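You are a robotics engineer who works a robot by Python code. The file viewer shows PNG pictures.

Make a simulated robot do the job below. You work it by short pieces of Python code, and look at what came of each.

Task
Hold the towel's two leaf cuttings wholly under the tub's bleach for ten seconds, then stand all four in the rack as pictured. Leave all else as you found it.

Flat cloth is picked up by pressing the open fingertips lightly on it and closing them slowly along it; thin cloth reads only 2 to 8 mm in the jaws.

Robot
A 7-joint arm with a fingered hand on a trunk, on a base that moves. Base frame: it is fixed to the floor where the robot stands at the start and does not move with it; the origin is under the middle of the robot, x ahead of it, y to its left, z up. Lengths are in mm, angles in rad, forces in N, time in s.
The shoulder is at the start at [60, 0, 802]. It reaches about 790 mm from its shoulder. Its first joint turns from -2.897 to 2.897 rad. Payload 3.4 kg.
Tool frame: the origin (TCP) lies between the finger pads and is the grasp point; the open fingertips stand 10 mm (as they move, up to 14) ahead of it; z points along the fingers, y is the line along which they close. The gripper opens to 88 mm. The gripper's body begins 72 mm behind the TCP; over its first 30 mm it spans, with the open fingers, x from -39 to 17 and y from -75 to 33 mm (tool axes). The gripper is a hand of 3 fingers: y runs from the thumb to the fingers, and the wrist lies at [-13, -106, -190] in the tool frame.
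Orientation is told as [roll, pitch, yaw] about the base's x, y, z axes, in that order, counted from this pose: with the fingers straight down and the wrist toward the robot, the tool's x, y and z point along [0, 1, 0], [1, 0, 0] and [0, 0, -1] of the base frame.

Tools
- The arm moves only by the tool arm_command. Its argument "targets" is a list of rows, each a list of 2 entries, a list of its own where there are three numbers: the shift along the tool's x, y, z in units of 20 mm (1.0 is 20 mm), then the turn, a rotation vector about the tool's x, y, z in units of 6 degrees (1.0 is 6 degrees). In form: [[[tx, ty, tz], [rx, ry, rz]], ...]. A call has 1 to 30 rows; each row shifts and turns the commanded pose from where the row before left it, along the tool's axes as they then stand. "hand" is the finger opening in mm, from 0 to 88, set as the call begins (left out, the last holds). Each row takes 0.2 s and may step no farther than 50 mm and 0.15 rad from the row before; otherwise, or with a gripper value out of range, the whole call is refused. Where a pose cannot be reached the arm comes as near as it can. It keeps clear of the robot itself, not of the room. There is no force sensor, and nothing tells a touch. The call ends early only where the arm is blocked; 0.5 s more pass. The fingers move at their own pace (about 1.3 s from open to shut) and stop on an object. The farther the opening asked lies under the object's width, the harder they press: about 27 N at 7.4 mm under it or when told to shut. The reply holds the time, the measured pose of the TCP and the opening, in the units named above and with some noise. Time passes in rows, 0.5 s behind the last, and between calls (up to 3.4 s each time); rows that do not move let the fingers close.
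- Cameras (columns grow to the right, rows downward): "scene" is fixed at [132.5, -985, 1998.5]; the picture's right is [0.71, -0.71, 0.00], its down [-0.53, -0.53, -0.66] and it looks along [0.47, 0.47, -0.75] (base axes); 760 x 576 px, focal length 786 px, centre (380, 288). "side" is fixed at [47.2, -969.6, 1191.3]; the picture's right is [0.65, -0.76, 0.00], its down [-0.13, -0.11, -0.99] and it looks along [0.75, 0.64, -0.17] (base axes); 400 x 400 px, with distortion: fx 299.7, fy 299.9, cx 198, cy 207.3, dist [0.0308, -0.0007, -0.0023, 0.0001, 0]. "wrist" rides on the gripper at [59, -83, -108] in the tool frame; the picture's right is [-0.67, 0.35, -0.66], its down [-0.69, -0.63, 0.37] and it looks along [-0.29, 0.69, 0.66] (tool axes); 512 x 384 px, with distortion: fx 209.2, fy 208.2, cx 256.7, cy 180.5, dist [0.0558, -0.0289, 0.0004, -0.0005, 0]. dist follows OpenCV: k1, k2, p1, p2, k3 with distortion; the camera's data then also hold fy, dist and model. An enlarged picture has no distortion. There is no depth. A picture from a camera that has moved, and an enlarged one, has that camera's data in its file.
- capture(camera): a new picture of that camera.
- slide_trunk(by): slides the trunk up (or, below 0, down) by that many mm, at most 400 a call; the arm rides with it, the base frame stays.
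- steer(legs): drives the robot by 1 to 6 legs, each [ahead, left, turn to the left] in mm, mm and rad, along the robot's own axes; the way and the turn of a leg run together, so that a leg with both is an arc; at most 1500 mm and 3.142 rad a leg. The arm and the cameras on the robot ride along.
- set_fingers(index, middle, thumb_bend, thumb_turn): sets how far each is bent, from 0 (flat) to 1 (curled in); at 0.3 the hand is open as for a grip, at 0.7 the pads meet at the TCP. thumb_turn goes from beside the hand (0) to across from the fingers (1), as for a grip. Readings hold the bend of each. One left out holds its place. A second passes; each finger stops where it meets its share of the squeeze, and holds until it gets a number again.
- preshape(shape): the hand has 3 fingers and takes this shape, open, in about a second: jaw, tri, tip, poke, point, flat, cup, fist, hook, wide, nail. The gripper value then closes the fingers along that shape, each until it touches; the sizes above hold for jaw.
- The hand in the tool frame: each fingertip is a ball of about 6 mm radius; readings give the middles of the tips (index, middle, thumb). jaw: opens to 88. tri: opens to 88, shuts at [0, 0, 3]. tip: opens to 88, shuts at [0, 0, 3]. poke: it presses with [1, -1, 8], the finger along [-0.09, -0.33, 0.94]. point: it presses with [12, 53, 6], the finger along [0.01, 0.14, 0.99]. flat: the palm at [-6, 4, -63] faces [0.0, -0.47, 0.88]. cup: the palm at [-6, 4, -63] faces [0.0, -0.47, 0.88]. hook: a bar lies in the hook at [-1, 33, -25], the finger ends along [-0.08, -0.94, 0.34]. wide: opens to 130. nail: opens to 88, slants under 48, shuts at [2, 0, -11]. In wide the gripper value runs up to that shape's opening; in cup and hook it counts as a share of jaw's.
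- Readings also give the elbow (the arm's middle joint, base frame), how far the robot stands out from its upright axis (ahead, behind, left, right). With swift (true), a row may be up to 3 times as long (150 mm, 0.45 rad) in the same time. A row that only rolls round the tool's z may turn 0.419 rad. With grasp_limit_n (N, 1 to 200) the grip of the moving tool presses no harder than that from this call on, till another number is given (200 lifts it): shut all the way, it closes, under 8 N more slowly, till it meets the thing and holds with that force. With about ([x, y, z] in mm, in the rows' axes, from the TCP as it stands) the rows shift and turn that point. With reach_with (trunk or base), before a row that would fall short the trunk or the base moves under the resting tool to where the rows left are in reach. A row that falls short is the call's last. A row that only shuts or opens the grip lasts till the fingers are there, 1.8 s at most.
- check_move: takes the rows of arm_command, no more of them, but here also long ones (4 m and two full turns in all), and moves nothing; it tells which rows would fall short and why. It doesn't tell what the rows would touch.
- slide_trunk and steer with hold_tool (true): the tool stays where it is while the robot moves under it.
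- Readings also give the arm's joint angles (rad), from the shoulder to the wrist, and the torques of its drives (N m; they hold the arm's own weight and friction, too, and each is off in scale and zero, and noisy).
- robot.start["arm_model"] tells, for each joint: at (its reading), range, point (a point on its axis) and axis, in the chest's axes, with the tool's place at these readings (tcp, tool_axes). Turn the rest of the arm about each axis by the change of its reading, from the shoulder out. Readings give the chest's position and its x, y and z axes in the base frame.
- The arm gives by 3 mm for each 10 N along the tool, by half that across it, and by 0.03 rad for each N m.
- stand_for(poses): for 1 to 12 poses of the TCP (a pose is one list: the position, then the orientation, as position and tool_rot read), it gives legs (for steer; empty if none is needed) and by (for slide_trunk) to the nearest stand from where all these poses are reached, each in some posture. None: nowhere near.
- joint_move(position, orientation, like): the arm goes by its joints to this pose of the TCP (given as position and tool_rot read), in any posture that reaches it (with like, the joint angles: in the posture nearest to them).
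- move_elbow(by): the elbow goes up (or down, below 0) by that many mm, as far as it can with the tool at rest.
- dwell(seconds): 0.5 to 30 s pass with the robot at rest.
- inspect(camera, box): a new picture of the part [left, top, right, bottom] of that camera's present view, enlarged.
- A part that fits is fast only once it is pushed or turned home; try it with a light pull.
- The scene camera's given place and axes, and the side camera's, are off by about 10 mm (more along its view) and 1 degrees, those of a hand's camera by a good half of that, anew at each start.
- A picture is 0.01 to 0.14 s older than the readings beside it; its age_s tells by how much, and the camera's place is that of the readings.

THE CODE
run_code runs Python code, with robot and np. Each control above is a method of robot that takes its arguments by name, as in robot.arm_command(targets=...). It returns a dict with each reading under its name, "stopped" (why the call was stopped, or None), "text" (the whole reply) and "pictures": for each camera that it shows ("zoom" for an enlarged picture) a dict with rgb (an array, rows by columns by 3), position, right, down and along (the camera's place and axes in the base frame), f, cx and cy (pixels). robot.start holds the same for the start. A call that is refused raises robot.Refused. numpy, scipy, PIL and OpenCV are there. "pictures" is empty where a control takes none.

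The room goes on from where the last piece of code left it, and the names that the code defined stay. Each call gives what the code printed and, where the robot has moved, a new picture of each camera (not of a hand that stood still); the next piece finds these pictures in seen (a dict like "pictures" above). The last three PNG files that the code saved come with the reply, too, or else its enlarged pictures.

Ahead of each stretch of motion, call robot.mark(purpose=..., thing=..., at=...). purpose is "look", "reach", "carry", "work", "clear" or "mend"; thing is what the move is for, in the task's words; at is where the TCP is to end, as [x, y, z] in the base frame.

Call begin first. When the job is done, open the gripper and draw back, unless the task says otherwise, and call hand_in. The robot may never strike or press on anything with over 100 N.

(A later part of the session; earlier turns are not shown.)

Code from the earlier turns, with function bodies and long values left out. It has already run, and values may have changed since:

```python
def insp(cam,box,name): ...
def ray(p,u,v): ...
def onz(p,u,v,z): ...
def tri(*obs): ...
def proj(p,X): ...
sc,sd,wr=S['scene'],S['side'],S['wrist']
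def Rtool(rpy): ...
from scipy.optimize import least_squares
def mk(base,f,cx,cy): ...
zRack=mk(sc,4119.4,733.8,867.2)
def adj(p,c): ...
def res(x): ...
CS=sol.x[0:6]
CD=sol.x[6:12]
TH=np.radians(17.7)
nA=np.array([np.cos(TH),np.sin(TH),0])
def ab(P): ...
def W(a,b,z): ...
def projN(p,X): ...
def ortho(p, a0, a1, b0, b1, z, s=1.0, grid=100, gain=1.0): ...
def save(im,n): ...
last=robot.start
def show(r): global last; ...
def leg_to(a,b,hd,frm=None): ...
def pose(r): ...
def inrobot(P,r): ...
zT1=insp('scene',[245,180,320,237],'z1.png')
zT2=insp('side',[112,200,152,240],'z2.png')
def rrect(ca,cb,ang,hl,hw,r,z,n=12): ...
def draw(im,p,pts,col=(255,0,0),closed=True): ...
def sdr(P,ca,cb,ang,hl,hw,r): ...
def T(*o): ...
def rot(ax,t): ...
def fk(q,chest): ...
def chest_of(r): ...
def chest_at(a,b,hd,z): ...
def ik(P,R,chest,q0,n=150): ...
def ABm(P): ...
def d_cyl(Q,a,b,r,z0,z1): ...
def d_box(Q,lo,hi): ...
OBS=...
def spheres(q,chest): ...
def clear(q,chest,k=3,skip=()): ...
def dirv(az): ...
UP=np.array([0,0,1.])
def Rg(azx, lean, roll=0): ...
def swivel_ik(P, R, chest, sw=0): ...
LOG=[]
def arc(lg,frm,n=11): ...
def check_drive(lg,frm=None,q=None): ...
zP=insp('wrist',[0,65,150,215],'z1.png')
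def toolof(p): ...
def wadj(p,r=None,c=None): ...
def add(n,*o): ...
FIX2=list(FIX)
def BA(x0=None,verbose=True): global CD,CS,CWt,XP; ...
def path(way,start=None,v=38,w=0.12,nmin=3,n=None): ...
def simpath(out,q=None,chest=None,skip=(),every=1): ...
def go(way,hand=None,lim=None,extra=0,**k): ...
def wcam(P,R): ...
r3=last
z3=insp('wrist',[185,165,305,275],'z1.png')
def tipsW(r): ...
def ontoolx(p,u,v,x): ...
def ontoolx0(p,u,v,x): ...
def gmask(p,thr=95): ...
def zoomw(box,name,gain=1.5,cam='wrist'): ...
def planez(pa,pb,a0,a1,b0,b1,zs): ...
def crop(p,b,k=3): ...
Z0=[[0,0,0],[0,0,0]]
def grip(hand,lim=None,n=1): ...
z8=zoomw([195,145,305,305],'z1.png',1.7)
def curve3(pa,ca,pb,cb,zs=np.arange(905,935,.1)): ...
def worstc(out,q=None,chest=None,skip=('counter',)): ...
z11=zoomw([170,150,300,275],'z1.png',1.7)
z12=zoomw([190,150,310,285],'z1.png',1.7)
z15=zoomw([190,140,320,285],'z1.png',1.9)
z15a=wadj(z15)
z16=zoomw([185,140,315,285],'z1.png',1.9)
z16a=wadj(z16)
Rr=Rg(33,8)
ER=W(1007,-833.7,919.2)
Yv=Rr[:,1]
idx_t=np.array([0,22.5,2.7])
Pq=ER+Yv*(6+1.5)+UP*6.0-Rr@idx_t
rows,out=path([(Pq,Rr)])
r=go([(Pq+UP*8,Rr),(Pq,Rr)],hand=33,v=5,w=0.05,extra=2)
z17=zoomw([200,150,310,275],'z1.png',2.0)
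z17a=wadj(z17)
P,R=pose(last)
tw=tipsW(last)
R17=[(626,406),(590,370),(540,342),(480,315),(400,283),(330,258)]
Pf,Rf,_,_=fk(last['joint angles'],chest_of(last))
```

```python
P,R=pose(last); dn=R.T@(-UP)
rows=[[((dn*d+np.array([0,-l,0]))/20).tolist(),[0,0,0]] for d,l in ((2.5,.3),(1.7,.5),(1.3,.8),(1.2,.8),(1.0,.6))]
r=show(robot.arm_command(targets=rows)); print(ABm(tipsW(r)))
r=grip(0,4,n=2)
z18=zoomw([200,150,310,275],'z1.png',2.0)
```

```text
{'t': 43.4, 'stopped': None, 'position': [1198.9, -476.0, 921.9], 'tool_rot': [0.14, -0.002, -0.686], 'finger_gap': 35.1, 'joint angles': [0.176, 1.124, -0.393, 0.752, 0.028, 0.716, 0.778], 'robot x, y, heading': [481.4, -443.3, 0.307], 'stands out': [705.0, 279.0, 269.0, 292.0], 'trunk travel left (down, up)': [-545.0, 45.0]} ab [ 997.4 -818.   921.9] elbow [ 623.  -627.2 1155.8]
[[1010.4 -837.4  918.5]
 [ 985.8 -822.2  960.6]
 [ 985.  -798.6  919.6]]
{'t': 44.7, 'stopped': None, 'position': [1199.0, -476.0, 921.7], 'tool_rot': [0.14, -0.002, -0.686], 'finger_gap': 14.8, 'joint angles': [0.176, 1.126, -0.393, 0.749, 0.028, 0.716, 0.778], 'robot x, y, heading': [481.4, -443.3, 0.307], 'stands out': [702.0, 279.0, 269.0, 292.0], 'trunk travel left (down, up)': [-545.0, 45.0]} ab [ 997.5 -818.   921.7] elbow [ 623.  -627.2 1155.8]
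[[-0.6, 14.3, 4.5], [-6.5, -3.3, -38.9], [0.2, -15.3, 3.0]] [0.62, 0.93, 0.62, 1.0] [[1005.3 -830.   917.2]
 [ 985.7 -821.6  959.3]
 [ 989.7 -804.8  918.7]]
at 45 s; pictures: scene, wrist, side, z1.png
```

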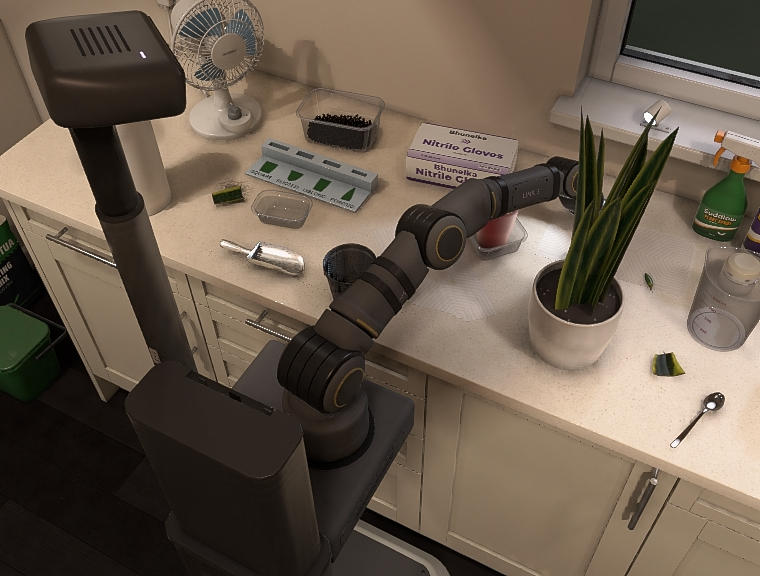

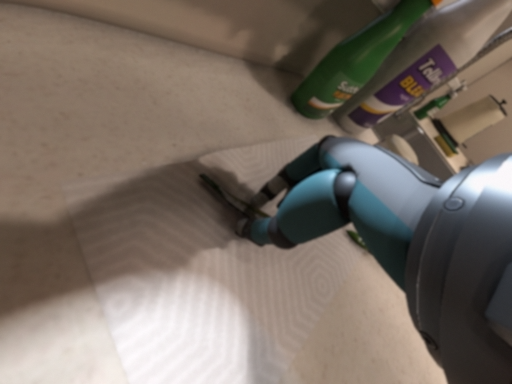

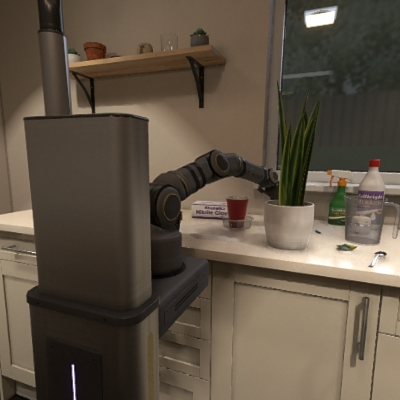

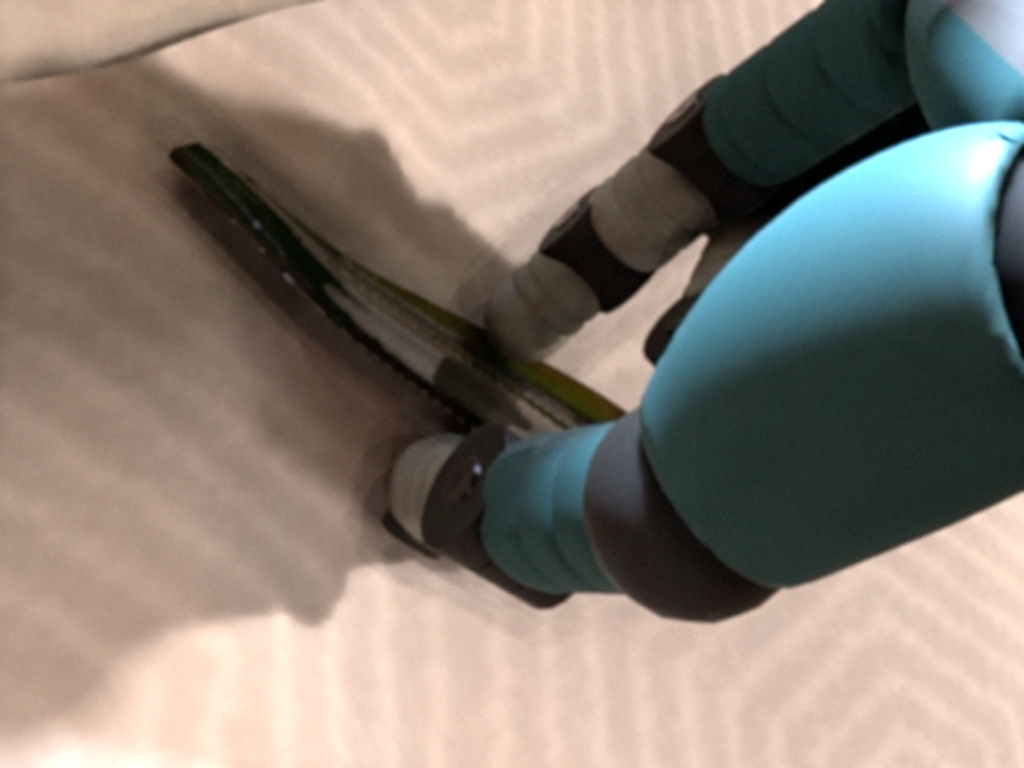

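```python
P,R=pose(last); dn=R.T@(-UP)
def vrow(d): return [(-dn*d/20).tolist(),[0,0,0]]
rows=[vrow(d) for d in (.7,.7,.7,.7,.6,.6,.5,.5,.5,.5)]+[Z0]*2
r=show(robot.arm_command(targets=rows)); print(r['fingertips'],r['bend'],ABm(tipsW(r)))
z19=zoomw([200,150,310,275],'z1.png',2.0)
```

```text
{'t': 48.1, 'stopped': None, 'position': [1200.3, -475.6, 927.2], 'tool_rot': [0.14, -0.002, -0.686], 'finger_gap': 0.0, 'joint angles': [0.175, 1.114, -0.393, 0.749, 0.028, 0.728, 0.775], 'robot x, y, heading': [481.4, -443.3, 0.307], 'stands out': [702.0, 279.0, 269.0, 291.0], 'trunk travel left (down, up)': [-545.0, 45.0]} ab [ 998.9 -818.   927.2] elbow [ 622.1 -628.9 1159.4]
[[1.1, 6.3, 3.7], [-6.7, -2.8, -44.8], [-0.1, -6.4, 3.0]] [0.69, 0.97, 0.7, 1.0] [[1003.7 -822.4  923.7]
 [ 986.5 -822.6  970.6]
 [ 995.7 -812.5  924.2]]
at 48 s; pictures: scene, wrist, side, z1.png
```

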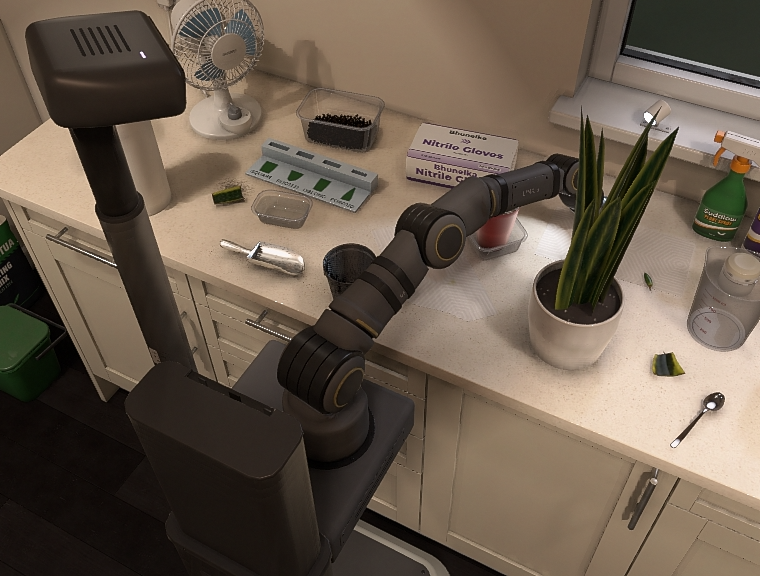

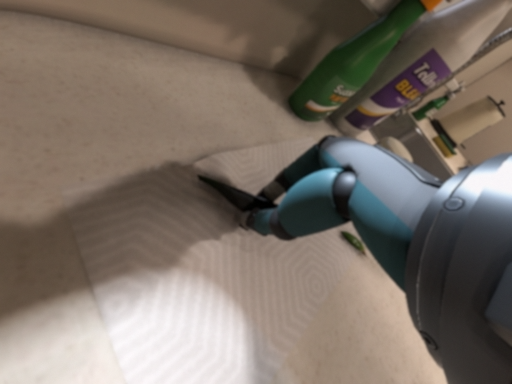

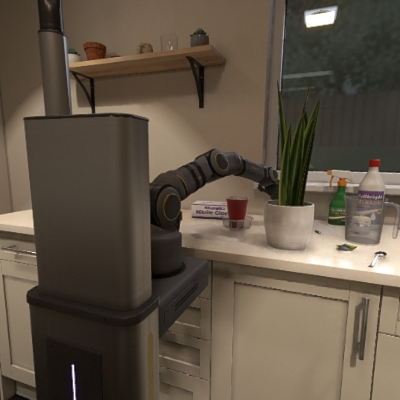

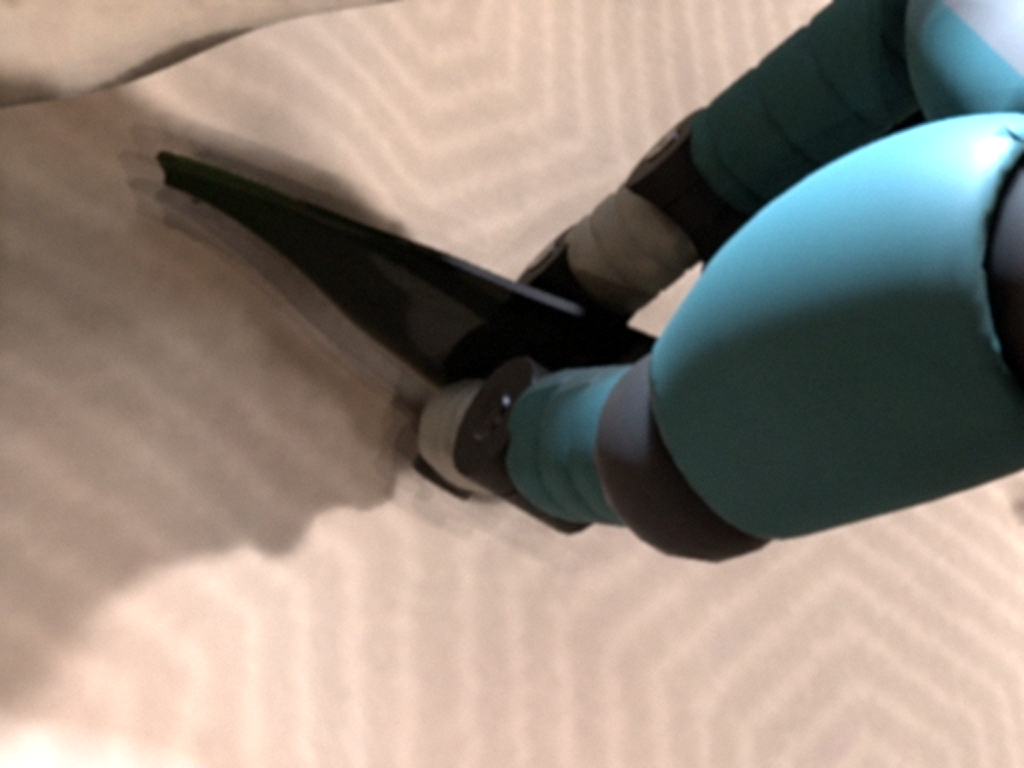

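```python
def ontooly(p,u,v,y):
    P,R=toolof(p); o,d=ray(wadj(p),u,v); o=R.T@(o-P); d=R.T@d; return o+d*(y-o[1])/d[1]
def tproj(p,t):
    P,R=toolof(p); return proj(wadj(p),P+R@np.array(t,float))
print(tproj(z19,[0.5,0,3.3]),tproj(z19,[0,-6.4,3]),tproj(z19,[1.1,6.3,3.7]))
for y in (-3,0,3,6):
    print(y,[ontooly(z19,u,v,y) for u,v in ((158,153),(165,183),(250,230),(340,310),(440,385))],[ontooly(z19,u,v,y) for u,v in ((300,203),(450,257),(580,305),(655,338))])
```

```text
[484.5 393. ] [469.1 434. ] [497.7 354.6]
-3 [array([49.4, -3. ,  8.8]), array([46.2, -3. , 12.2]), array([35.7, -3. ,  7.6]), array([21.1, -3. ,  7. ]), array([ 5.9, -3. ,  4.4])] [array([35. , -3. , -2.6]), array([ 20.5,  -3. , -13.9]), array([  8.2,  -3. , -23.1]), array([  0.7,  -3. , -27.7])]
0 [array([49. ,  0. , 12.9]), array([45.7,  0. , 16.4]), array([34.8,  0. , 11.7]), array([19.8,  0. , 11.1]), array([4.1, 0. , 8.4])] [array([34.2,  0. ,  1.2]), array([ 19.1,   0. , -10.5]), array([  6.5,   0. , -20. ]), array([ -1.2,   0. , -24.8])]
3 [array([48.7,  3. , 17. ]), array([45.2,  3. , 20.7]), array([34. ,  3. , 15.8]), array([18.5,  3. , 15.2]), array([ 2.3,  3. , 12.4])] [array([33.4,  3. ,  4.9]), array([17.8,  3. , -7.1]), array([  4.8,   3. , -16.9]), array([ -3.2,   3. , -21.8])]
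6 [array([48.3,  6. , 21.2]), array([44.8,  6. , 25. ]), array([33.2,  6. , 19.9]), array([17.2,  6. , 19.3]), array([ 0.5,  6. , 16.4])] [array([32.5,  6. ,  8.7]), array([16.5,  6. , -3.7]), array([  3. ,   6. , -13.8]), array([ -5.2,   6. , -18.9])]
at 48 s; pictures: none, as the robot has not moved
```

```python
robot.mark(purpose='carry',thing='pointed leaf cutting',at=W(766,-241,970).tolist())
P,R=pose(last)
r=go([(P+UP*45+W(-4,6,0),R)],v=10)
z20=zoomw([180,140,310,275],'z1.png',2.0)
print([ontooly(z20,0,0,0)])
```

```text
{'t': 49.8, 'stopped': None, 'position': [1192.5, -471.1, 972.8], 'tool_rot': [0.14, -0.002, -0.686], 'finger_gap': 0.0, 'joint angles': [0.162, 1.028, -0.396, 0.757, 0.023, 0.801, 0.757], 'robot x, y, heading': [481.4, -443.3, 0.307], 'stands out': [697.0, 279.0, 269.0, 285.0], 'trunk travel left (down, up)': [-545.0, 45.0]} ab [ 992.8 -811.4  972.8] elbow [ 616.7 -625.9 1179.1]
miss [-2.1  0.7  0.6] [0. 0. 0.] tips [[1.1, 6.3, 3.7], [-6.7, -2.8, -44.8], [-0.1, -6.4, 3.0]] [0.69, 0.97, 0.7, 1.0]
[array([86.1,  0. , 16.5])]
at 50 s; pictures: scene, wrist, side, z1.png
```

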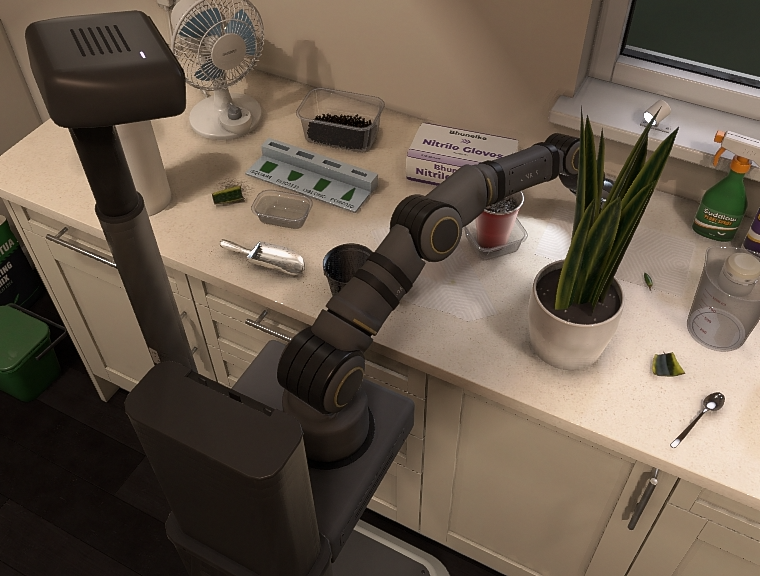

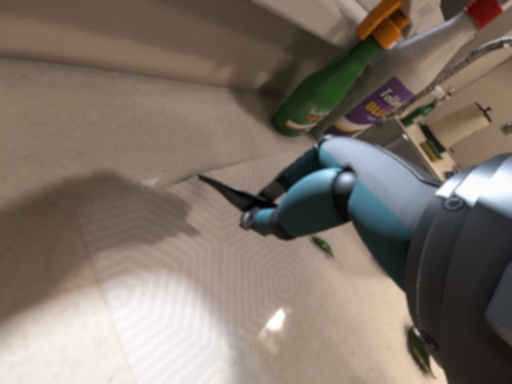

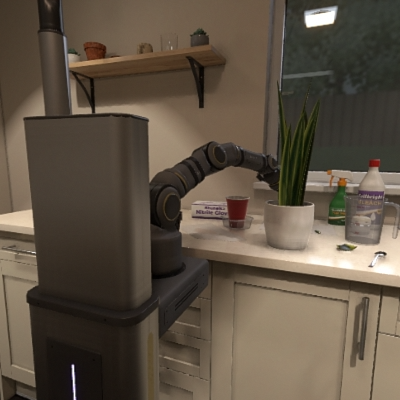

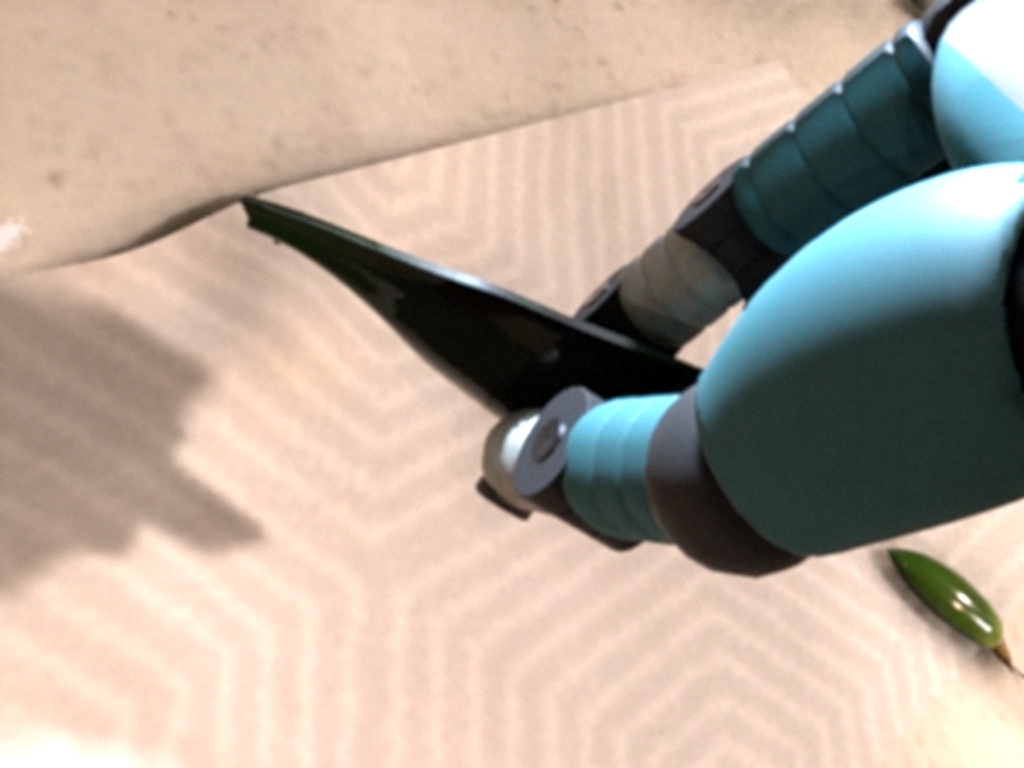

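```python
OBS['leaves']=lambda Q:np.minimum(d_cyl(Q,729,-856,64,900,1220),d_cyl(Q,729,-858,85,1200,1410))
Rc=Rg(20,12,-8)
way=[(W(975,-770,1075),Rg(28,9,-2)),(W(880,-650,1110),Rg(24,10,-5)),(W(800,-600,1090),Rc)]
rows,out=path(way); q=simpath(out,every=2)
lg=leg_to(290,-200,0); print(lg); check_drive(lg,q=q)
```

```text
0 [ 992. -808.  992.] err 0 0.0 [0.15, 1.0, -0.41, 0.75, 0.02, 0.84, 0.77] [(50, 'leaves', 9), (79, 'cup', 15)]
2 [ 981. -781. 1062.] err 0 0.0 [0.06, 0.86, -0.47, 0.78, -0.02, 0.96, 0.85] [(71, 'leaves', 10), (89, 'cup', 22)]
4 [ 951. -732. 1093.] err 0 0.0 [-0.17, 0.65, -0.56, 1.08, -0.14, 0.93, 1.0] [(87, 'cup', 22), (106, 'leaves', 15)]
6 [ 896. -665. 1109.] err 0 0.0 [-0.53, 0.38, -0.7, 1.44, -0.38, 0.92, 1.28] [(99, 'cup', 22), (134, 'leaves', 15)]
8 [ 835. -618. 1102.] err 0 0.0 [-0.88, 0.12, -0.79, 1.77, -0.72, 1.0, 1.67] [(95, 'cup', 23), (141, 'leaves', 23)]
10 [ 800. -600. 1090.] err 0 0.0 [-0.99, -0.02, -0.75, 1.94, -0.9, 1.09, 1.9] [(92, 'cup', 23), (147, 'leaves', 23)]
[-34.18790422158589, 368.6437010327384, 0.001923277602996265]
324 -569 0 front 579 [(91, 'cup', 23), (148, 'leaves', 23)]
320 -532 0 front 576 [(95, 'cup', 23), (141, 'blackpot', 22)]
317 -495 0 front 572 [(107, 'cup', 23), (132, 'blackpot', 22)]
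314 -458 0 front 569 [(125, 'cup', 23), (130, 'blackpot', 22)]
310 -421 0 front 566 [(134, 'blackpot', 22), (149, 'cup', 23)]
307 -384 0 front 562 [(144, 'blackpot', 22), (176, 'cup', 23)]
304 -347 0 front 559 [(149, 'blackpot', 23), (165, 'tub', 22)]
300 -311 0 front 555 [(157, 'blackpot', 23), (161, 'tub', 22)]
297 -274 0 front 552 [(152, 'fan', 19), (161, 'tub', 22)]
293 -237 0 front 548 [(132, 'fan', 19), (139, 'roll', 13)]
290 -200 0 front 545 [(111, 'roll', 13), (119, 'fan', 19)]
at 50 s; pictures: none, as the robot has not moved
```

```python
def Rins(phi,yaw=0,tilt=0):
    # insertion, thumb left: tool z forward and phi below horizontal
    R=Rg(yaw,90-phi); return rot(nA,np.radians(tilt))@R
seq=[('down',W(750,-380,935),Rg(15,12,-20)),('up',W(760,-370,965),Rg(60,5)),('end',W(765,-365,920),Rg(105,0)),('lift',W(765,-320,985),Rg(150,0)),('dip',W(766,-241,932),Rg(192,0)),('out',W(800,-241,1000),Rg(186,0)),('block',W(926,-240,950),Rg(180,0)),('up',W(926,-240,990),Rg(135,-20)),('edge',W(926,-240,950),Rg(90,-40)),('lift',W(915,-270,1010),Rg(45,5)),('ins',W(927,-324,965),Rins(40))]
for (ba,bb) in ((250,-230),(220,-260),(250,-300)):
    print('base',ba,bb)
    way=[(W(975,-770,1075),Rg(28,9,-2)),(W(890,-650,1110),Rg(24,10,-5)),(W(850,-620,1100),Rc)]
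    rows,out=path(way); w,e,q=worstc(out); ch=chest_at(ba,bb,0,1071); P,R,_,_=fk(q,ch); cur=(P,R)
    for n,P,R in seq:
        rows,out=path([(P,R)],start=cur); w,e,q=worstc(out,q,ch,skip=('counter','tub','rack')); cur=(P,R); print(' ',n,w,e,np.round(q,2).tolist())
```

```text
base 250 -230
  down (32, 'scoop', 22) 0.1 [-0.85, 0.64, -0.97, 2.09, -1.12, 0.46, 2.43]
  up (32, 'scoop', 22) 0.1 [0.38, 0.24, 0.07, 1.99, -0.28, 0.27, 0.48]
  end (24, 'blackpot', 15) 0.1 [1.17, 0.61, 0.86, 1.86, -0.03, 0.36, -0.76]
  lift (28, 'blackpot', 15) 0.0 [1.18, 0.83, 1.13, 1.5, -0.13, 1.02, -1.28]
  dip (58, 'scoop', 23) 0.0 [0.83, 1.11, 1.11, 1.24, -0.31, 1.37, -1.69]
  out (69, 'scoop', 23) 0.1 [0.7, 1.08, 1.12, 0.95, -0.27, 1.52, -1.57]
  block (95, 'soil', 15) 73.5 [0.36, 1.36, 1.06, 0.38, -0.4, 1.55, -1.58]
  up (34, 'soil', 23) 65.1 [0.58, 0.91, 0.89, 1.16, -0.55, 0.64, -0.75]
  edge (5, 'soil', 23) 0.1 [-0.21, 0.9, -0.02, 1.12, -1.06, 0.78, 0.62]
  lift (5, 'soil', 23) 0.1 [0.01, 0.73, 0.07, 1.09, -0.6, 0.88, 1.13]
  ins (54, 'soil', 23) 0.1 [-0.51, 0.85, -0.68, 1.52, -0.95, 0.37, 2.89]
base 220 -260
  down (32, 'scoop', 22) 0.1 [-0.83, 0.7, -0.89, 1.96, -0.94, 0.54, 2.3]
  up (32, 'scoop', 22) 0.1 [0.2, 0.31, -0.02, 1.9, -0.37, 0.32, 0.65]
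  end (24, 'blackpot', 15) 0.1 [1.01, 0.64, 0.8, 1.79, -0.15, 0.35, -0.57]
  lift (28, 'blackpot', 15) 0.0 [1.04, 0.9, 1.14, 1.41, -0.21, 1.01, -1.17]
  dip (58, 'scoop', 23) 0.0 [0.67, 1.19, 1.13, 1.05, -0.36, 1.42, -1.64]
  out (69, 'scoop', 23) 0.1 [0.49, 1.18, 1.13, 0.66, -0.35, 1.61, -1.54]
  block (99, 'blackpot', 7) 100.0 [0.31, 1.38, 1.11, 0.37, -0.45, 1.51, -1.54]
  up (34, 'soil', 23) 91.6 [0.43, 1.05, 0.93, 0.91, -0.68, 0.74, -0.69]
  edge (5, 'soil', 23) 0.1 [-0.17, 1.11, 0.19, 0.75, -1.13, 0.96, 0.5]
  lift (5, 'soil', 23) 0.1 [0.04, 0.94, 0.3, 0.77, -0.78, 1.06, 1.15]
  ins (54, 'soil', 23) 0.0 [-0.26, 0.86, -0.26, 1.31, -1.19, 0.62, 2.92]
base 250 -300
  down (32, 'scoop', 22) 0.1 [-0.95, 0.59, -0.86, 2.07, -1.02, 0.65, 2.42]
  up (32, 'scoop', 22) 0.1 [-0.19, 0.2, -0.34, 2.06, -0.4, 0.29, 0.79]
  end (24, 'blackpot', 15) 0.1 [0.92, 0.46, 0.72, 1.98, 0.19, 0.25, -0.77]
  lift (28, 'blackpot', 15) 0.0 [1.04, 0.66, 1.02, 1.64, 0.07, 0.88, -1.28]
  dip (58, 'scoop', 23) 0.0 [0.68, 1.0, 1.0, 1.32, -0.16, 1.24, -1.65]
  out (69, 'scoop', 23) 0.0 [0.58, 0.98, 1.0, 1.05, -0.13, 1.39, -1.52]
  block (90, 'soil', 15) 63.9 [0.1, 1.44, 0.97, 0.05, -0.33, 1.62, -1.56]
  up (39, 'soil', 23) 1786.5 [-2.84, 1.56, 1.24, 0.05, -0.57, 1.99, -2.98]
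  edge (270, 'blackpot', 0) 1659.8 [-2.84, 1.61, 1.49, 0.05, -0.82, 1.99, -2.98]
  lift (270, 'blackpot', 0) 1272.3 [-2.84, 1.93, 1.67, 0.05, -1.02, 1.99, -2.98]
  ins (270, 'blackpot', 0) 1595.4 [-2.84, 1.75, 1.61, 0.05, -1.09, 1.99, -2.98]
at 50 s; pictures: none, as the robot has not moved
```

```python
way=[(W(975,-770,1075),Rg(28,9,-2)),(W(900,-680,1110),Rg(24,10,-5)),(W(850,-650,1100),Rc)]
rows,out=path(way); w,e,q=worstc(out); print(w,e,q)
lg=leg_to(310,-230,0); check_drive(lg,q=q)
r=go(way,v=34)
lg=leg_to(310,-230,0)
r=show(robot.steer(legs=[lg])); print(ab(list(r['robot x, y, heading'][:2])+[0]),np.degrees(r['robot x, y, heading'][2]-TH))
```

```text
(50, 'leaves', 9) 0.1 [-0.8  0.2 -0.8  1.7 -0.7  0.9  1.6]
324 -569 0 front 579 [(91, 'cup', 22), (123, 'leaves', 18)]
322 -535 0 front 578 [(93, 'cup', 23), (151, 'leaves', 23)]
321 -501 0 front 576 [(93, 'cup', 23), (165, 'blackpot', 0)]
320 -467 0 front 575 [(95, 'cup', 23), (164, 'blackpot', 0)]
318 -433 0 front 574 [(103, 'cup', 23), (168, 'blackpot', 0)]
317 -399 0 front 572 [(119, 'cup', 23), (173, 'blackpot', 22)]
316 -365 0 front 571 [(141, 'cup', 23), (178, 'blackpot', 22)]
314 -332 0 front 569 [(166, 'cup', 23), (184, 'tub', 22)]
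313 -298 0 front 568 [(175, 'tub', 22), (180, 'fan', 20)]
311 -264 0 front 566 [(150, 'fan', 19), (171, 'tub', 22)]
310 -230 0 front 565 [(119, 'fan', 19), (171, 'tub', 22)]
{'t': 52.4, 'stopped': None, 'position': [1007.6, -362.3, 1100.1], 'tool_rot': [0.214, -0.144, -0.909], 'finger_gap': 0.5, 'joint angles': [-0.768, 0.175, -0.775, 1.738, -0.703, 0.922, 1.637], 'robot x, y, heading': [481.4, -443.4, 0.307], 'stands out': [540.0, 279.0, 269.0, 274.0], 'trunk travel left (down, up)': [-545.0, 45.0]} ab [ 849.8 -651.5 1100.1] elbow [ 447.2 -541.5 1321.9]
miss [-0.2 -1.5  0.1] [-0.  -0.4  0.3] tips [[1.2, 4.6, 3.3], [-6.7, -2.8, -44.8], [0.5, -7.5, 2.7]] [0.69, 0.97, 0.69, 1.0]
{'t': 54.9, 'stopped': None, 'position': [886.1, -29.3, 1100.0], 'tool_rot': [0.212, -0.141, -0.898], 'finger_gap': 0.3, 'joint angles': [-0.766, 0.178, -0.773, 1.737, -0.7, 0.922, 1.635], 'robot x, y, heading': [361.6, -117.2, 0.318], 'stands out': [541.0, 280.0, 269.0, 273.0], 'trunk travel left (down, up)': [-544.0, 46.0]} ab [ 835.2 -297.3 1100. ] elbow [ 435.1 -189.5 1322.5]
[ 308.8 -221.6    0. ] 0.5200578851601795
at 55 s; pictures: scene, wrist, side
```

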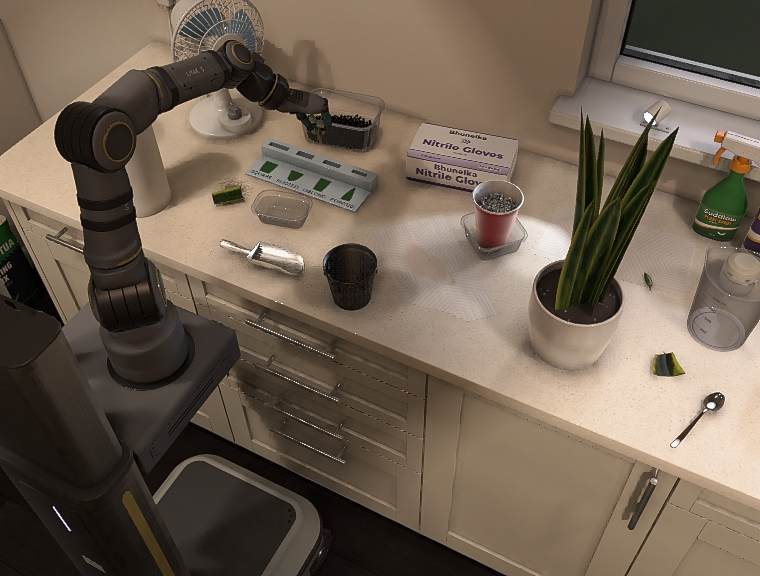

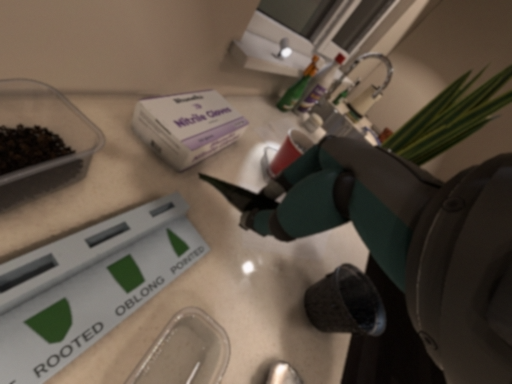

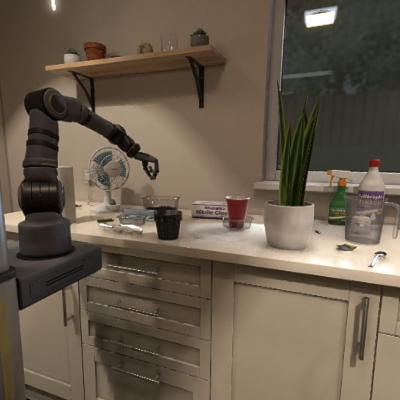

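```python
r21=last; w21=seen['wrist']; LOG.append((r21,dict(seen)))
z21=zoomw([0,180,220,384],'z1.png',1.5)
z21s=zoomw([285,85,355,150],'z2.png',1.8,'scene')
z21d=zoomw([120,140,175,195],'z3.png',1.8,'side')
tw=tipsW(r21); print([proj(adj(z21s,CS),t) for t in tw],[proj(adj(z21d,CD),t) for t in tw])
for n in ('rkBR','rkFR','pRo1','pRo2','pOb1','pOb2','pPo','s4a','s4c'): print(n,proj(wadj(z21),XP[n]))
```

```text
[array([404.5, 420.4]), array([309.3, 295.3]), array([350.4, 419.6])] [array([502.6, 556.5]), array([440.3, 402.5]), array([461.6, 557.9])]
rkBR [758.9  43.1]
rkFR [877.  243.6]
pRo1 [237.  494.4]
pRo2 [382.9 406.3]
pOb1 [523.8 303.8]
pOb2 [601.7 258.4]
pPo [724.  170.9]
s4a [672.9 133.6]
s4c [735.7  78.6]
at 55 s; pictures: z1.png, z2.png, z3.png
```

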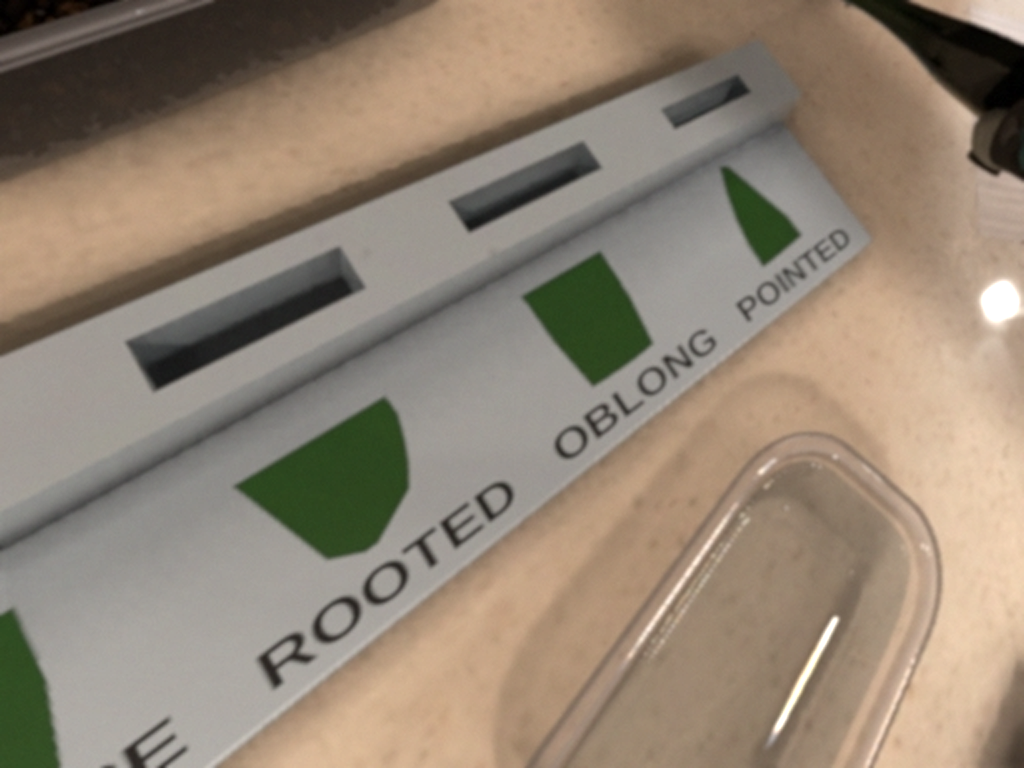

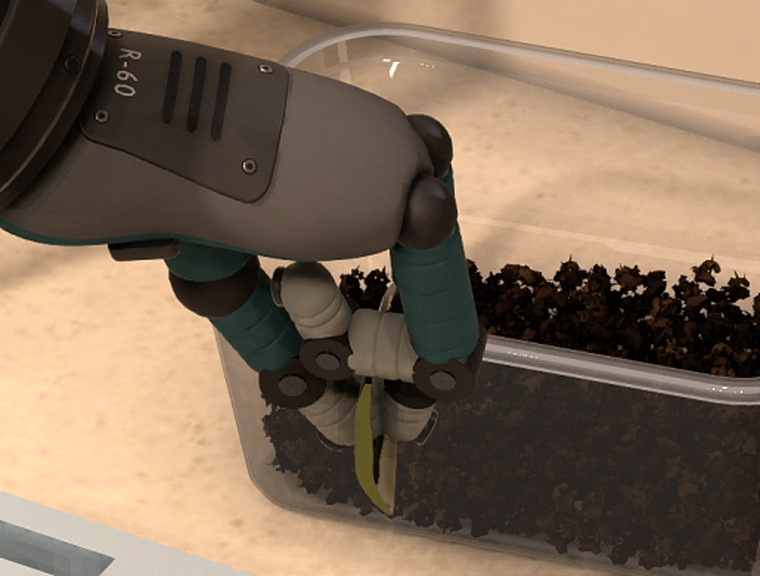

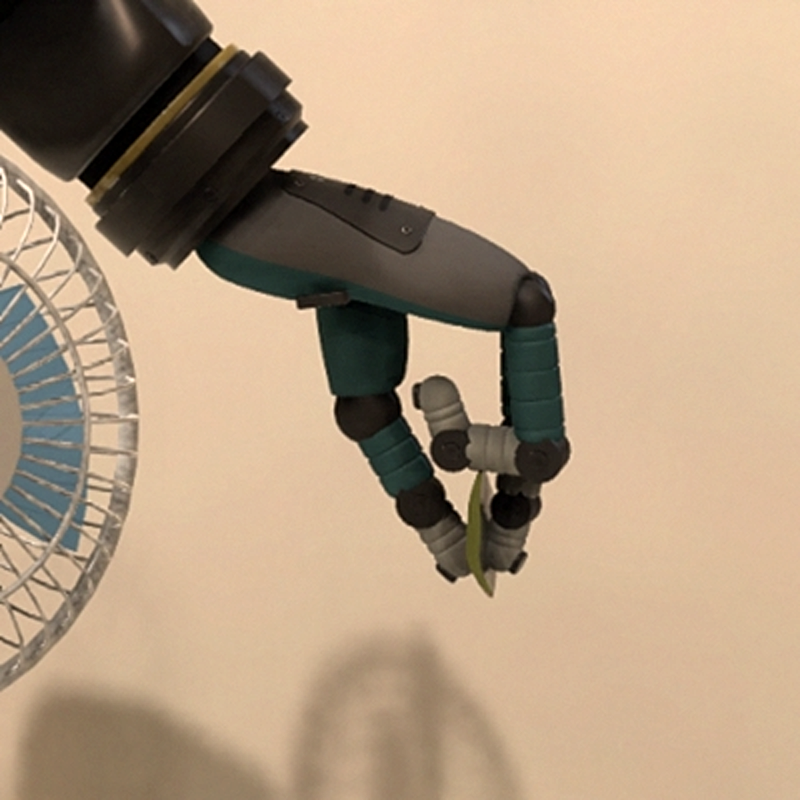

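```python
add('rkBR',('wr',z21,757,39)); add('rkFR',('wr',z21,872,238)); add('pRo1',('wr',z21,234,486)); add('pRo2',('wr',z21,386,397)); add('pOb1',('wr',z21,522,296)); add('pOb2',('wr',z21,602,251)); add('pPo',('wr',z21,725,166))
add('s4a',('wr',z21,674,128)); add('s4c',('wr',z21,738,74))
add('s2a',('wr',z21,155,391),('sc',zRack,291,164),('wr',zP,184,119)); add('s2c',('wr',z21,339,247),('sc',zRack,392,175),('wr',zP,246,149))
add('s2b',('wr',z21,124,341),('sc',zRack,308,147),('wr',zP,201,111)); add('s2d',('wr',z21,364,287),('sc',zRack,375,194),('wr',zP,230,156))
add('s3a',('wr',z21,470,232),('sc',zRack,430,211),('wr',zP,262,180)); add('s3c',('wr',z21,584,142),('sc',zRack,532,222),('wr',zP,317,208))
add('s3b',('wr',z21,449,202),('sc',zRack,445,195)); add('s3d',('wr',z21,601,167),('sc',zRack,517,241))
add('s4b',('wr',z21,662,110),('sc',zRack,595,245)); add('s4d',('wr',z21,750,92),('sc',zRack,656,285))
P21=np.mean([pose(r21)[0],toolof(z21)[0],fk(r21['joint angles'],chest_of(r21))[0]],0); R21=pose(r21)[1]
tw=P21+np.array(r21['fingertips'])@R21.T
FIX2+= [('sc',z21s,408,420,tw[0]),('sc',z21s,305,287,tw[1]),('sc',z21s,346,420,tw[2]),('sd',z21d,501,553,tw[0]),('sd',z21d,438,395,tw[1]),('sd',z21d,459,556,tw[2])]
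t3=np.array(r3['fingertips']); 
def fixw(p,u,v,t):
    P,R=toolof(p); return ('wr',p,u,v,P+R@np.array(t))
FIX2+=[fixw(z3,324,80.5,[0.5,29.8,2.3]),fixw(z17,552,276,[-0.6,22.1,3.1]),fixw(z11,690,241,[-0.1,28.8,3.3]),fixw(z12,652,198,[0.5,27,-11]),fixw(z12,512,518,[0.2,-28.1,-11.8])]
BA()
for n in ('rkTL','rkBL','rkBR','rkFR','pSq1','pPo','s1a','s1c','s2a','s2b','s2c','s2d','s3a','s3b','s3c','s3d','s4a','s4b','s4c','s4d','tw1','smudge','g3'): print(n,ab(XP[n]))
```

```text
cost 22.23934705094302
[1.3 5.9 5.9] [0.66, 0.34, 0.8]
[ 5.7  0.9 -4. ] [-0.45, -0.32, -0.51]
[  1.7 -11.   -7. ] [0.26, 0.01, -0.0]
[('vTsd', np.float64(-1.8)), ('rkFRsc', np.float64(-1.8))]
rkTL [910.8 -94.2 942.9]
rkBL [941.6 -94.1 942.9]
rkBR [ 944.  -362.4  942.8]
rkFR [ 845.  -362.7  919.2]
pSq1 [ 896.7 -114.1  919.4]
pPo [ 906.6 -328.1  919.5]
s1a [ 921.  -104.3  942.9]
s1c [ 932.3 -152.9  943. ]
s2a [ 919.6 -175.7  944. ]
s2b [ 934.2 -175.1  943.2]
s2c [ 934.1 -214.7  942.8]
s2d [ 920.4 -214.8  942.9]
s3a [ 921.4 -240.9  942.9]
s3b [ 933.1 -240.6  942.7]
s3c [ 933.  -281.1  943.5]
s3d [ 921.8 -281.1  942.5]
s4a [ 923.2 -309.4  942.9]
s4b [ 932.4 -310.2  942.7]
s4c [ 932.7 -344.   943. ]
s4d [ 923.1 -343.7  942.6]
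tw1 [ 909.6 -727.4  910.1]
smudge [ 763.7 -617.2  910.1]
g3 [ 994.3 -405.2  906.9]
at 55 s; pictures: none, as the robot has not moved
```

```python
zt21=zoomw([110,290,250,384],'z1.png',1.5)
T1=adj(zT1,CS); z21a=wadj(z21); zPa=wadj(zP); T2=adj(zT2,CD)
oS=[(66,280),(78,237),(130,153),(180,112),(260,96),(450,128),(610,158),(660,183),(684,240)]
oS2=[(630,355),(590,398),(520,415),(350,388),(130,352),(85,325)]
oW=[(530,765),(620,642),(700,525),(750,460),(810,432),(860,457),(920,510),(941,570),(925,660),(880,765)]
oP=[(0,217),(60,237),(130,266),(160,292),(164,310),(150,333),(100,372)]
def rr(x): return [sdr(onz(p,u,v,x[6]),*x[:6]) for p,pts in ((T1,oS+oS2),(z21a,oW),(zPa,oP)) for u,v in pts]
f=least_squares(rr,[766,-241,12,58,39,24,946]); print(f.x,np.round(f.fun,1))
TUB=f.x
ca,cb,ang,hl,hw,r_,zt=TUB
ims=[]
for p in (wadj(zt21),T1):
    I=np.clip(p['rgb']*1.4,0,255).astype('u1')
    draw(I,p,rrect(ca,cb,ang,hl,hw,r_,zt)); draw(I,p,rrect(ca,cb,ang,hl-5,hw-5,r_-5,zt),(255,255,0)); draw(I,p,rrect(ca,cb,ang,hl-6.5,hw-6.5,r_-6,zt-11),(0,255,255)); draw(I,p,rrect(ca,cb,ang,hl-11,hw-11,r_-9,913),(0,255,0))
    ims.append(I)
save(ims[0],'z2.png'); save(ims[1],'z3.png')
```

```text
[ 767.6 -239.1   13.1   58.7   39.5   27.5  945.9] [ 0.   0.3 -0.5  0.7  0.5 -0.4 -0.7  0.   0.3 -0.2  1.6  0.2 -1.6 -0.2
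  0.1  0.1 -0.7  0.  -0.2  0.2 -0.7 -0.5 -0.4  0.6  0.2 -1.7  0.7  2.3
 -0.8 -0.5  0.5  0.4]
at 55 s; pictures: z1.png, z2.png, z3.png
```

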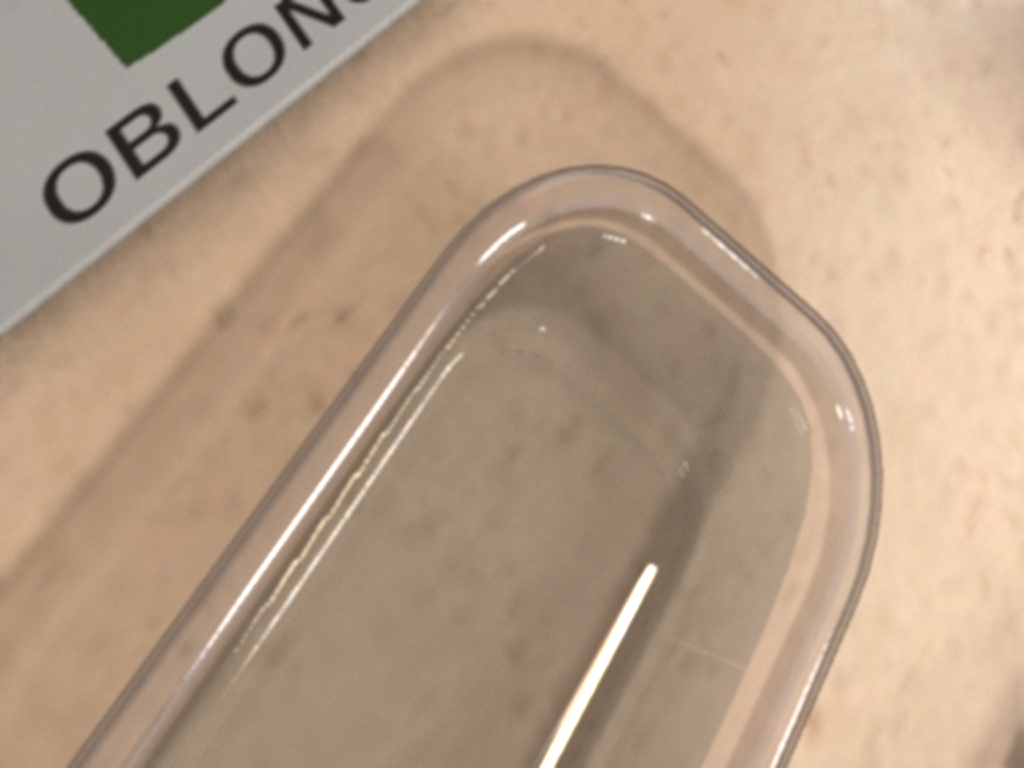

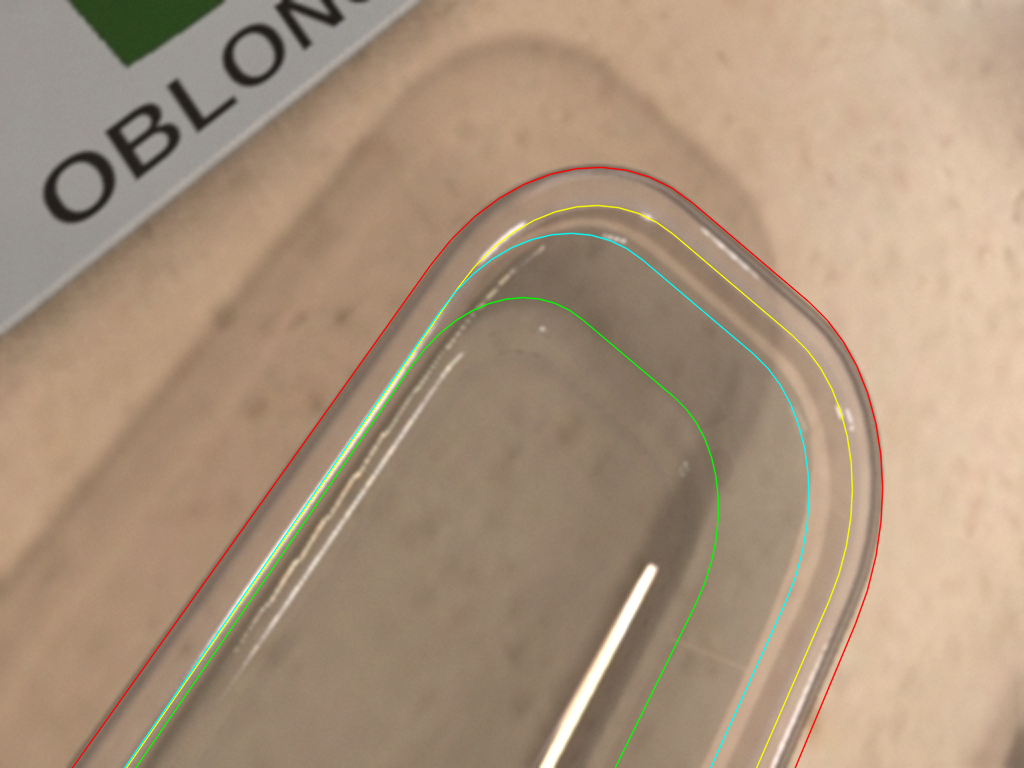

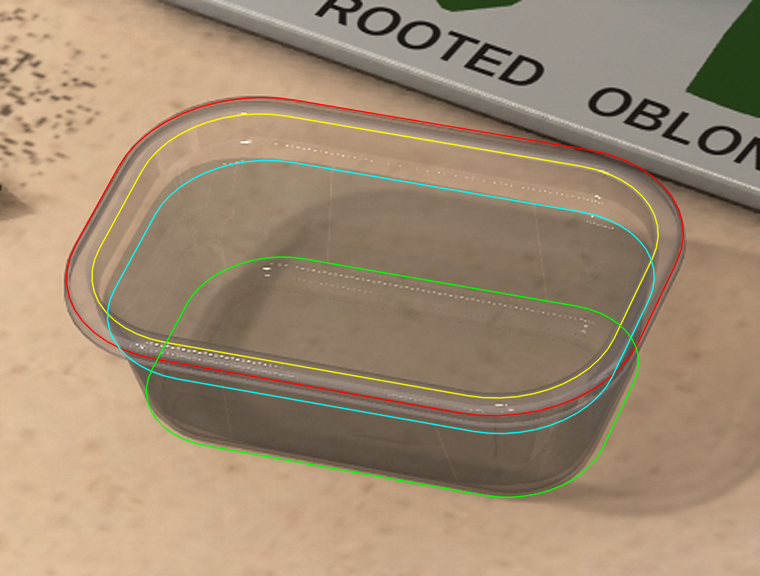

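```python
def onx(p,u,v,x,P,R):
    o,d=ray(p,u,v); o=R.T@(o-P); d=R.T@d; return o+d*(x-o[0])/d[0]
D_=adj(z21d,CD); off=onx(D_,459,556,0.5,P21,R21)-np.array(r21['fingertips'][2]); print('off',off, 'px/mm',D_['f']/np.linalg.norm(P21-D_['position']))
for n,(u,v,x) in dict(thIP=(420,504,-2),thMCP=(364,414,0),thCMC=(362,312,0),ixTip=(503,552,1),ixDIP=(517,506,2),ixPIP=(522,462,4),ixMCP=(535,300,10),mPIP=(541,457,-9),mDIP=(451,450,-8),mMCP=(533,300,-9),nailT=(445,572,0),nailI=(519,563,0)).items(): print(n,onx(D_,u,v,x,P21,R21)-off)
for nm,p,pts in (('33',z17,dict(thIP=(438,543,7.5),ixDIP=(592,183,7.5),ixPIP=(700,85,9))),('17',z18,dict(thIP=(463,480,7.5),ixDIP=(565,228,7.5),ixPIP=(677,118,9))),('46',z11,dict(thIP=(540,585,7.5),ixDIP=(728,152,7.5),ixPIP=(835,57,9))),('81',z16,dict(thIP=(438,604,7.5),ixDIP=(640,150,7.5),ixPIP=(708,105,9))),('0',z19,dict(thIP=(490,417,7.5),ixDIP=(545,260,7.5),ixPIP=(663,150,9))),('55',z8,dict(thIP=(460,495,7.5)))):
    print(nm,{k:ontoolx(p,*v) for k,v in pts.items()})
```

```text
off [-0.6  0.8 -0.6] px/mm 3.464434982163287
thIP [ -1.4 -14.5 -15. ]
thMCP [  0.6 -25.5 -42.2]
thCMC [  0.6 -20.3 -70.8]
ixTip [1.6 5.5 2.8]
ixDIP [ 2.6 11.8 -9.7]
ixPIP [  4.6  15.2 -21.7]
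ixMCP [ 10.6  26.4 -65.7]
mPIP [ -8.4  23.  -25.6]
mDIP [ -7.4  -1.8 -30.7]
mMCP [ -8.4  28.9 -69.7]
nailT [  0.6 -11.7   6.1]
nailI [0.6 9.6 6.3]
33 {'thIP': array([  7.5, -32.7, -16.3]), 'ixDIP': array([  7.5,  24.9, -11.3]), 'ixPIP': array([  9. ,  32.5, -28.6])}
17 {'thIP': array([  7.5, -24.8, -15.2]), 'ixDIP': array([  7.5,  16.6, -10.2]), 'ixPIP': array([  9. ,  26.8, -26.8])}
46 {'thIP': array([  7.5, -37.5, -16.4]), 'ixDIP': array([  7.5,  31.7, -11. ]), 'ixPIP': array([  9. ,  38.5, -28.8])}
81 {'thIP': array([  7.5, -43.2, -16.9]), 'ixDIP': array([  7.5,  40.1, -11.9]), 'ixPIP': array([  9. ,  38.6, -28.1])}
0 {'thIP': array([  7.5, -16.2, -14.5]), 'ixDIP': array([ 7.5, 11.1, -9.3]), 'ixPIP': array([  9. ,  20.4, -26.9])}
55 {'thIP': array([  7.5, -39.2, -17.1])}
at 55 s; pictures: none, as the robot has not moved
```

```python
S_=adj(z21s,CS)
for n,o in dict(lowc=((391,516),(492,597)),upc=((368,384),(480,473))).items():
    X,e=tri((S_,)+o[0],(D_,)+o[1]); print(n,R21.T@(X-P21),e)
ztip=wadj(z20)
for y in (-3,0,3): print(y,ontooly(z20,240,198,y),ontooly(z20,248,226,y),proj(S_,P21+R21@ontooly(z20,240,198,y)))
# counter height near the rack by stereo on the speckles
for nm,(pa,pb) in dict(a=(wadj(zt21),adj(mk(sc,3143.7,720,672)|{'rgb':None},CS))).items(): pass
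zc=robot.inspect(camera='scene',box=[270,185,390,275])['pictures']['zoom']
for o in planez(wadj(zt21),adj(zc,CS),775,830,-350,-305,range(906,920,2)): print(o)
save(np.hstack([ortho(p,760,850,-370,-280,912,6,grid=0,gain=1.4) for p in (wadj(zt21),adj(zc,CS))]),'o1.png')
```

```text
lowc [-20.6   4.5   8.8] [0.3, 0.3]
upc [-14.1   6.9 -25.2] [0.1, 0.1]
-3 [49.1 -3.   9.2] [45.7 -3.  12.4] [400.  270.1]
0 [48.7  0.  13.3] [45.3  0.  16.6] [417.6 283.7]
3 [48.4  3.  17.4] [44.8  3.  20.8] [435.1 297.2]
(906, -0.05, 0.12, np.float64(3.5), np.float64(4.5))
(908, 0.02, 0.14, np.float64(1.5), np.float64(2.5))
(910, 0.13, 0.15, np.float64(-0.5), np.float64(0.5))
(912, 0.07, 0.17, np.float64(-2.5), np.float64(-1.5))
(914, 0.01, 0.18, np.float64(-4.0), np.float64(-3.5))
(916, -0.0, 0.14, np.float64(-5.0), np.float64(-5.0))
(918, 0.02, 0.08, np.float64(2.0), np.float64(5.0))
at 55 s; pictures: o1.png
```

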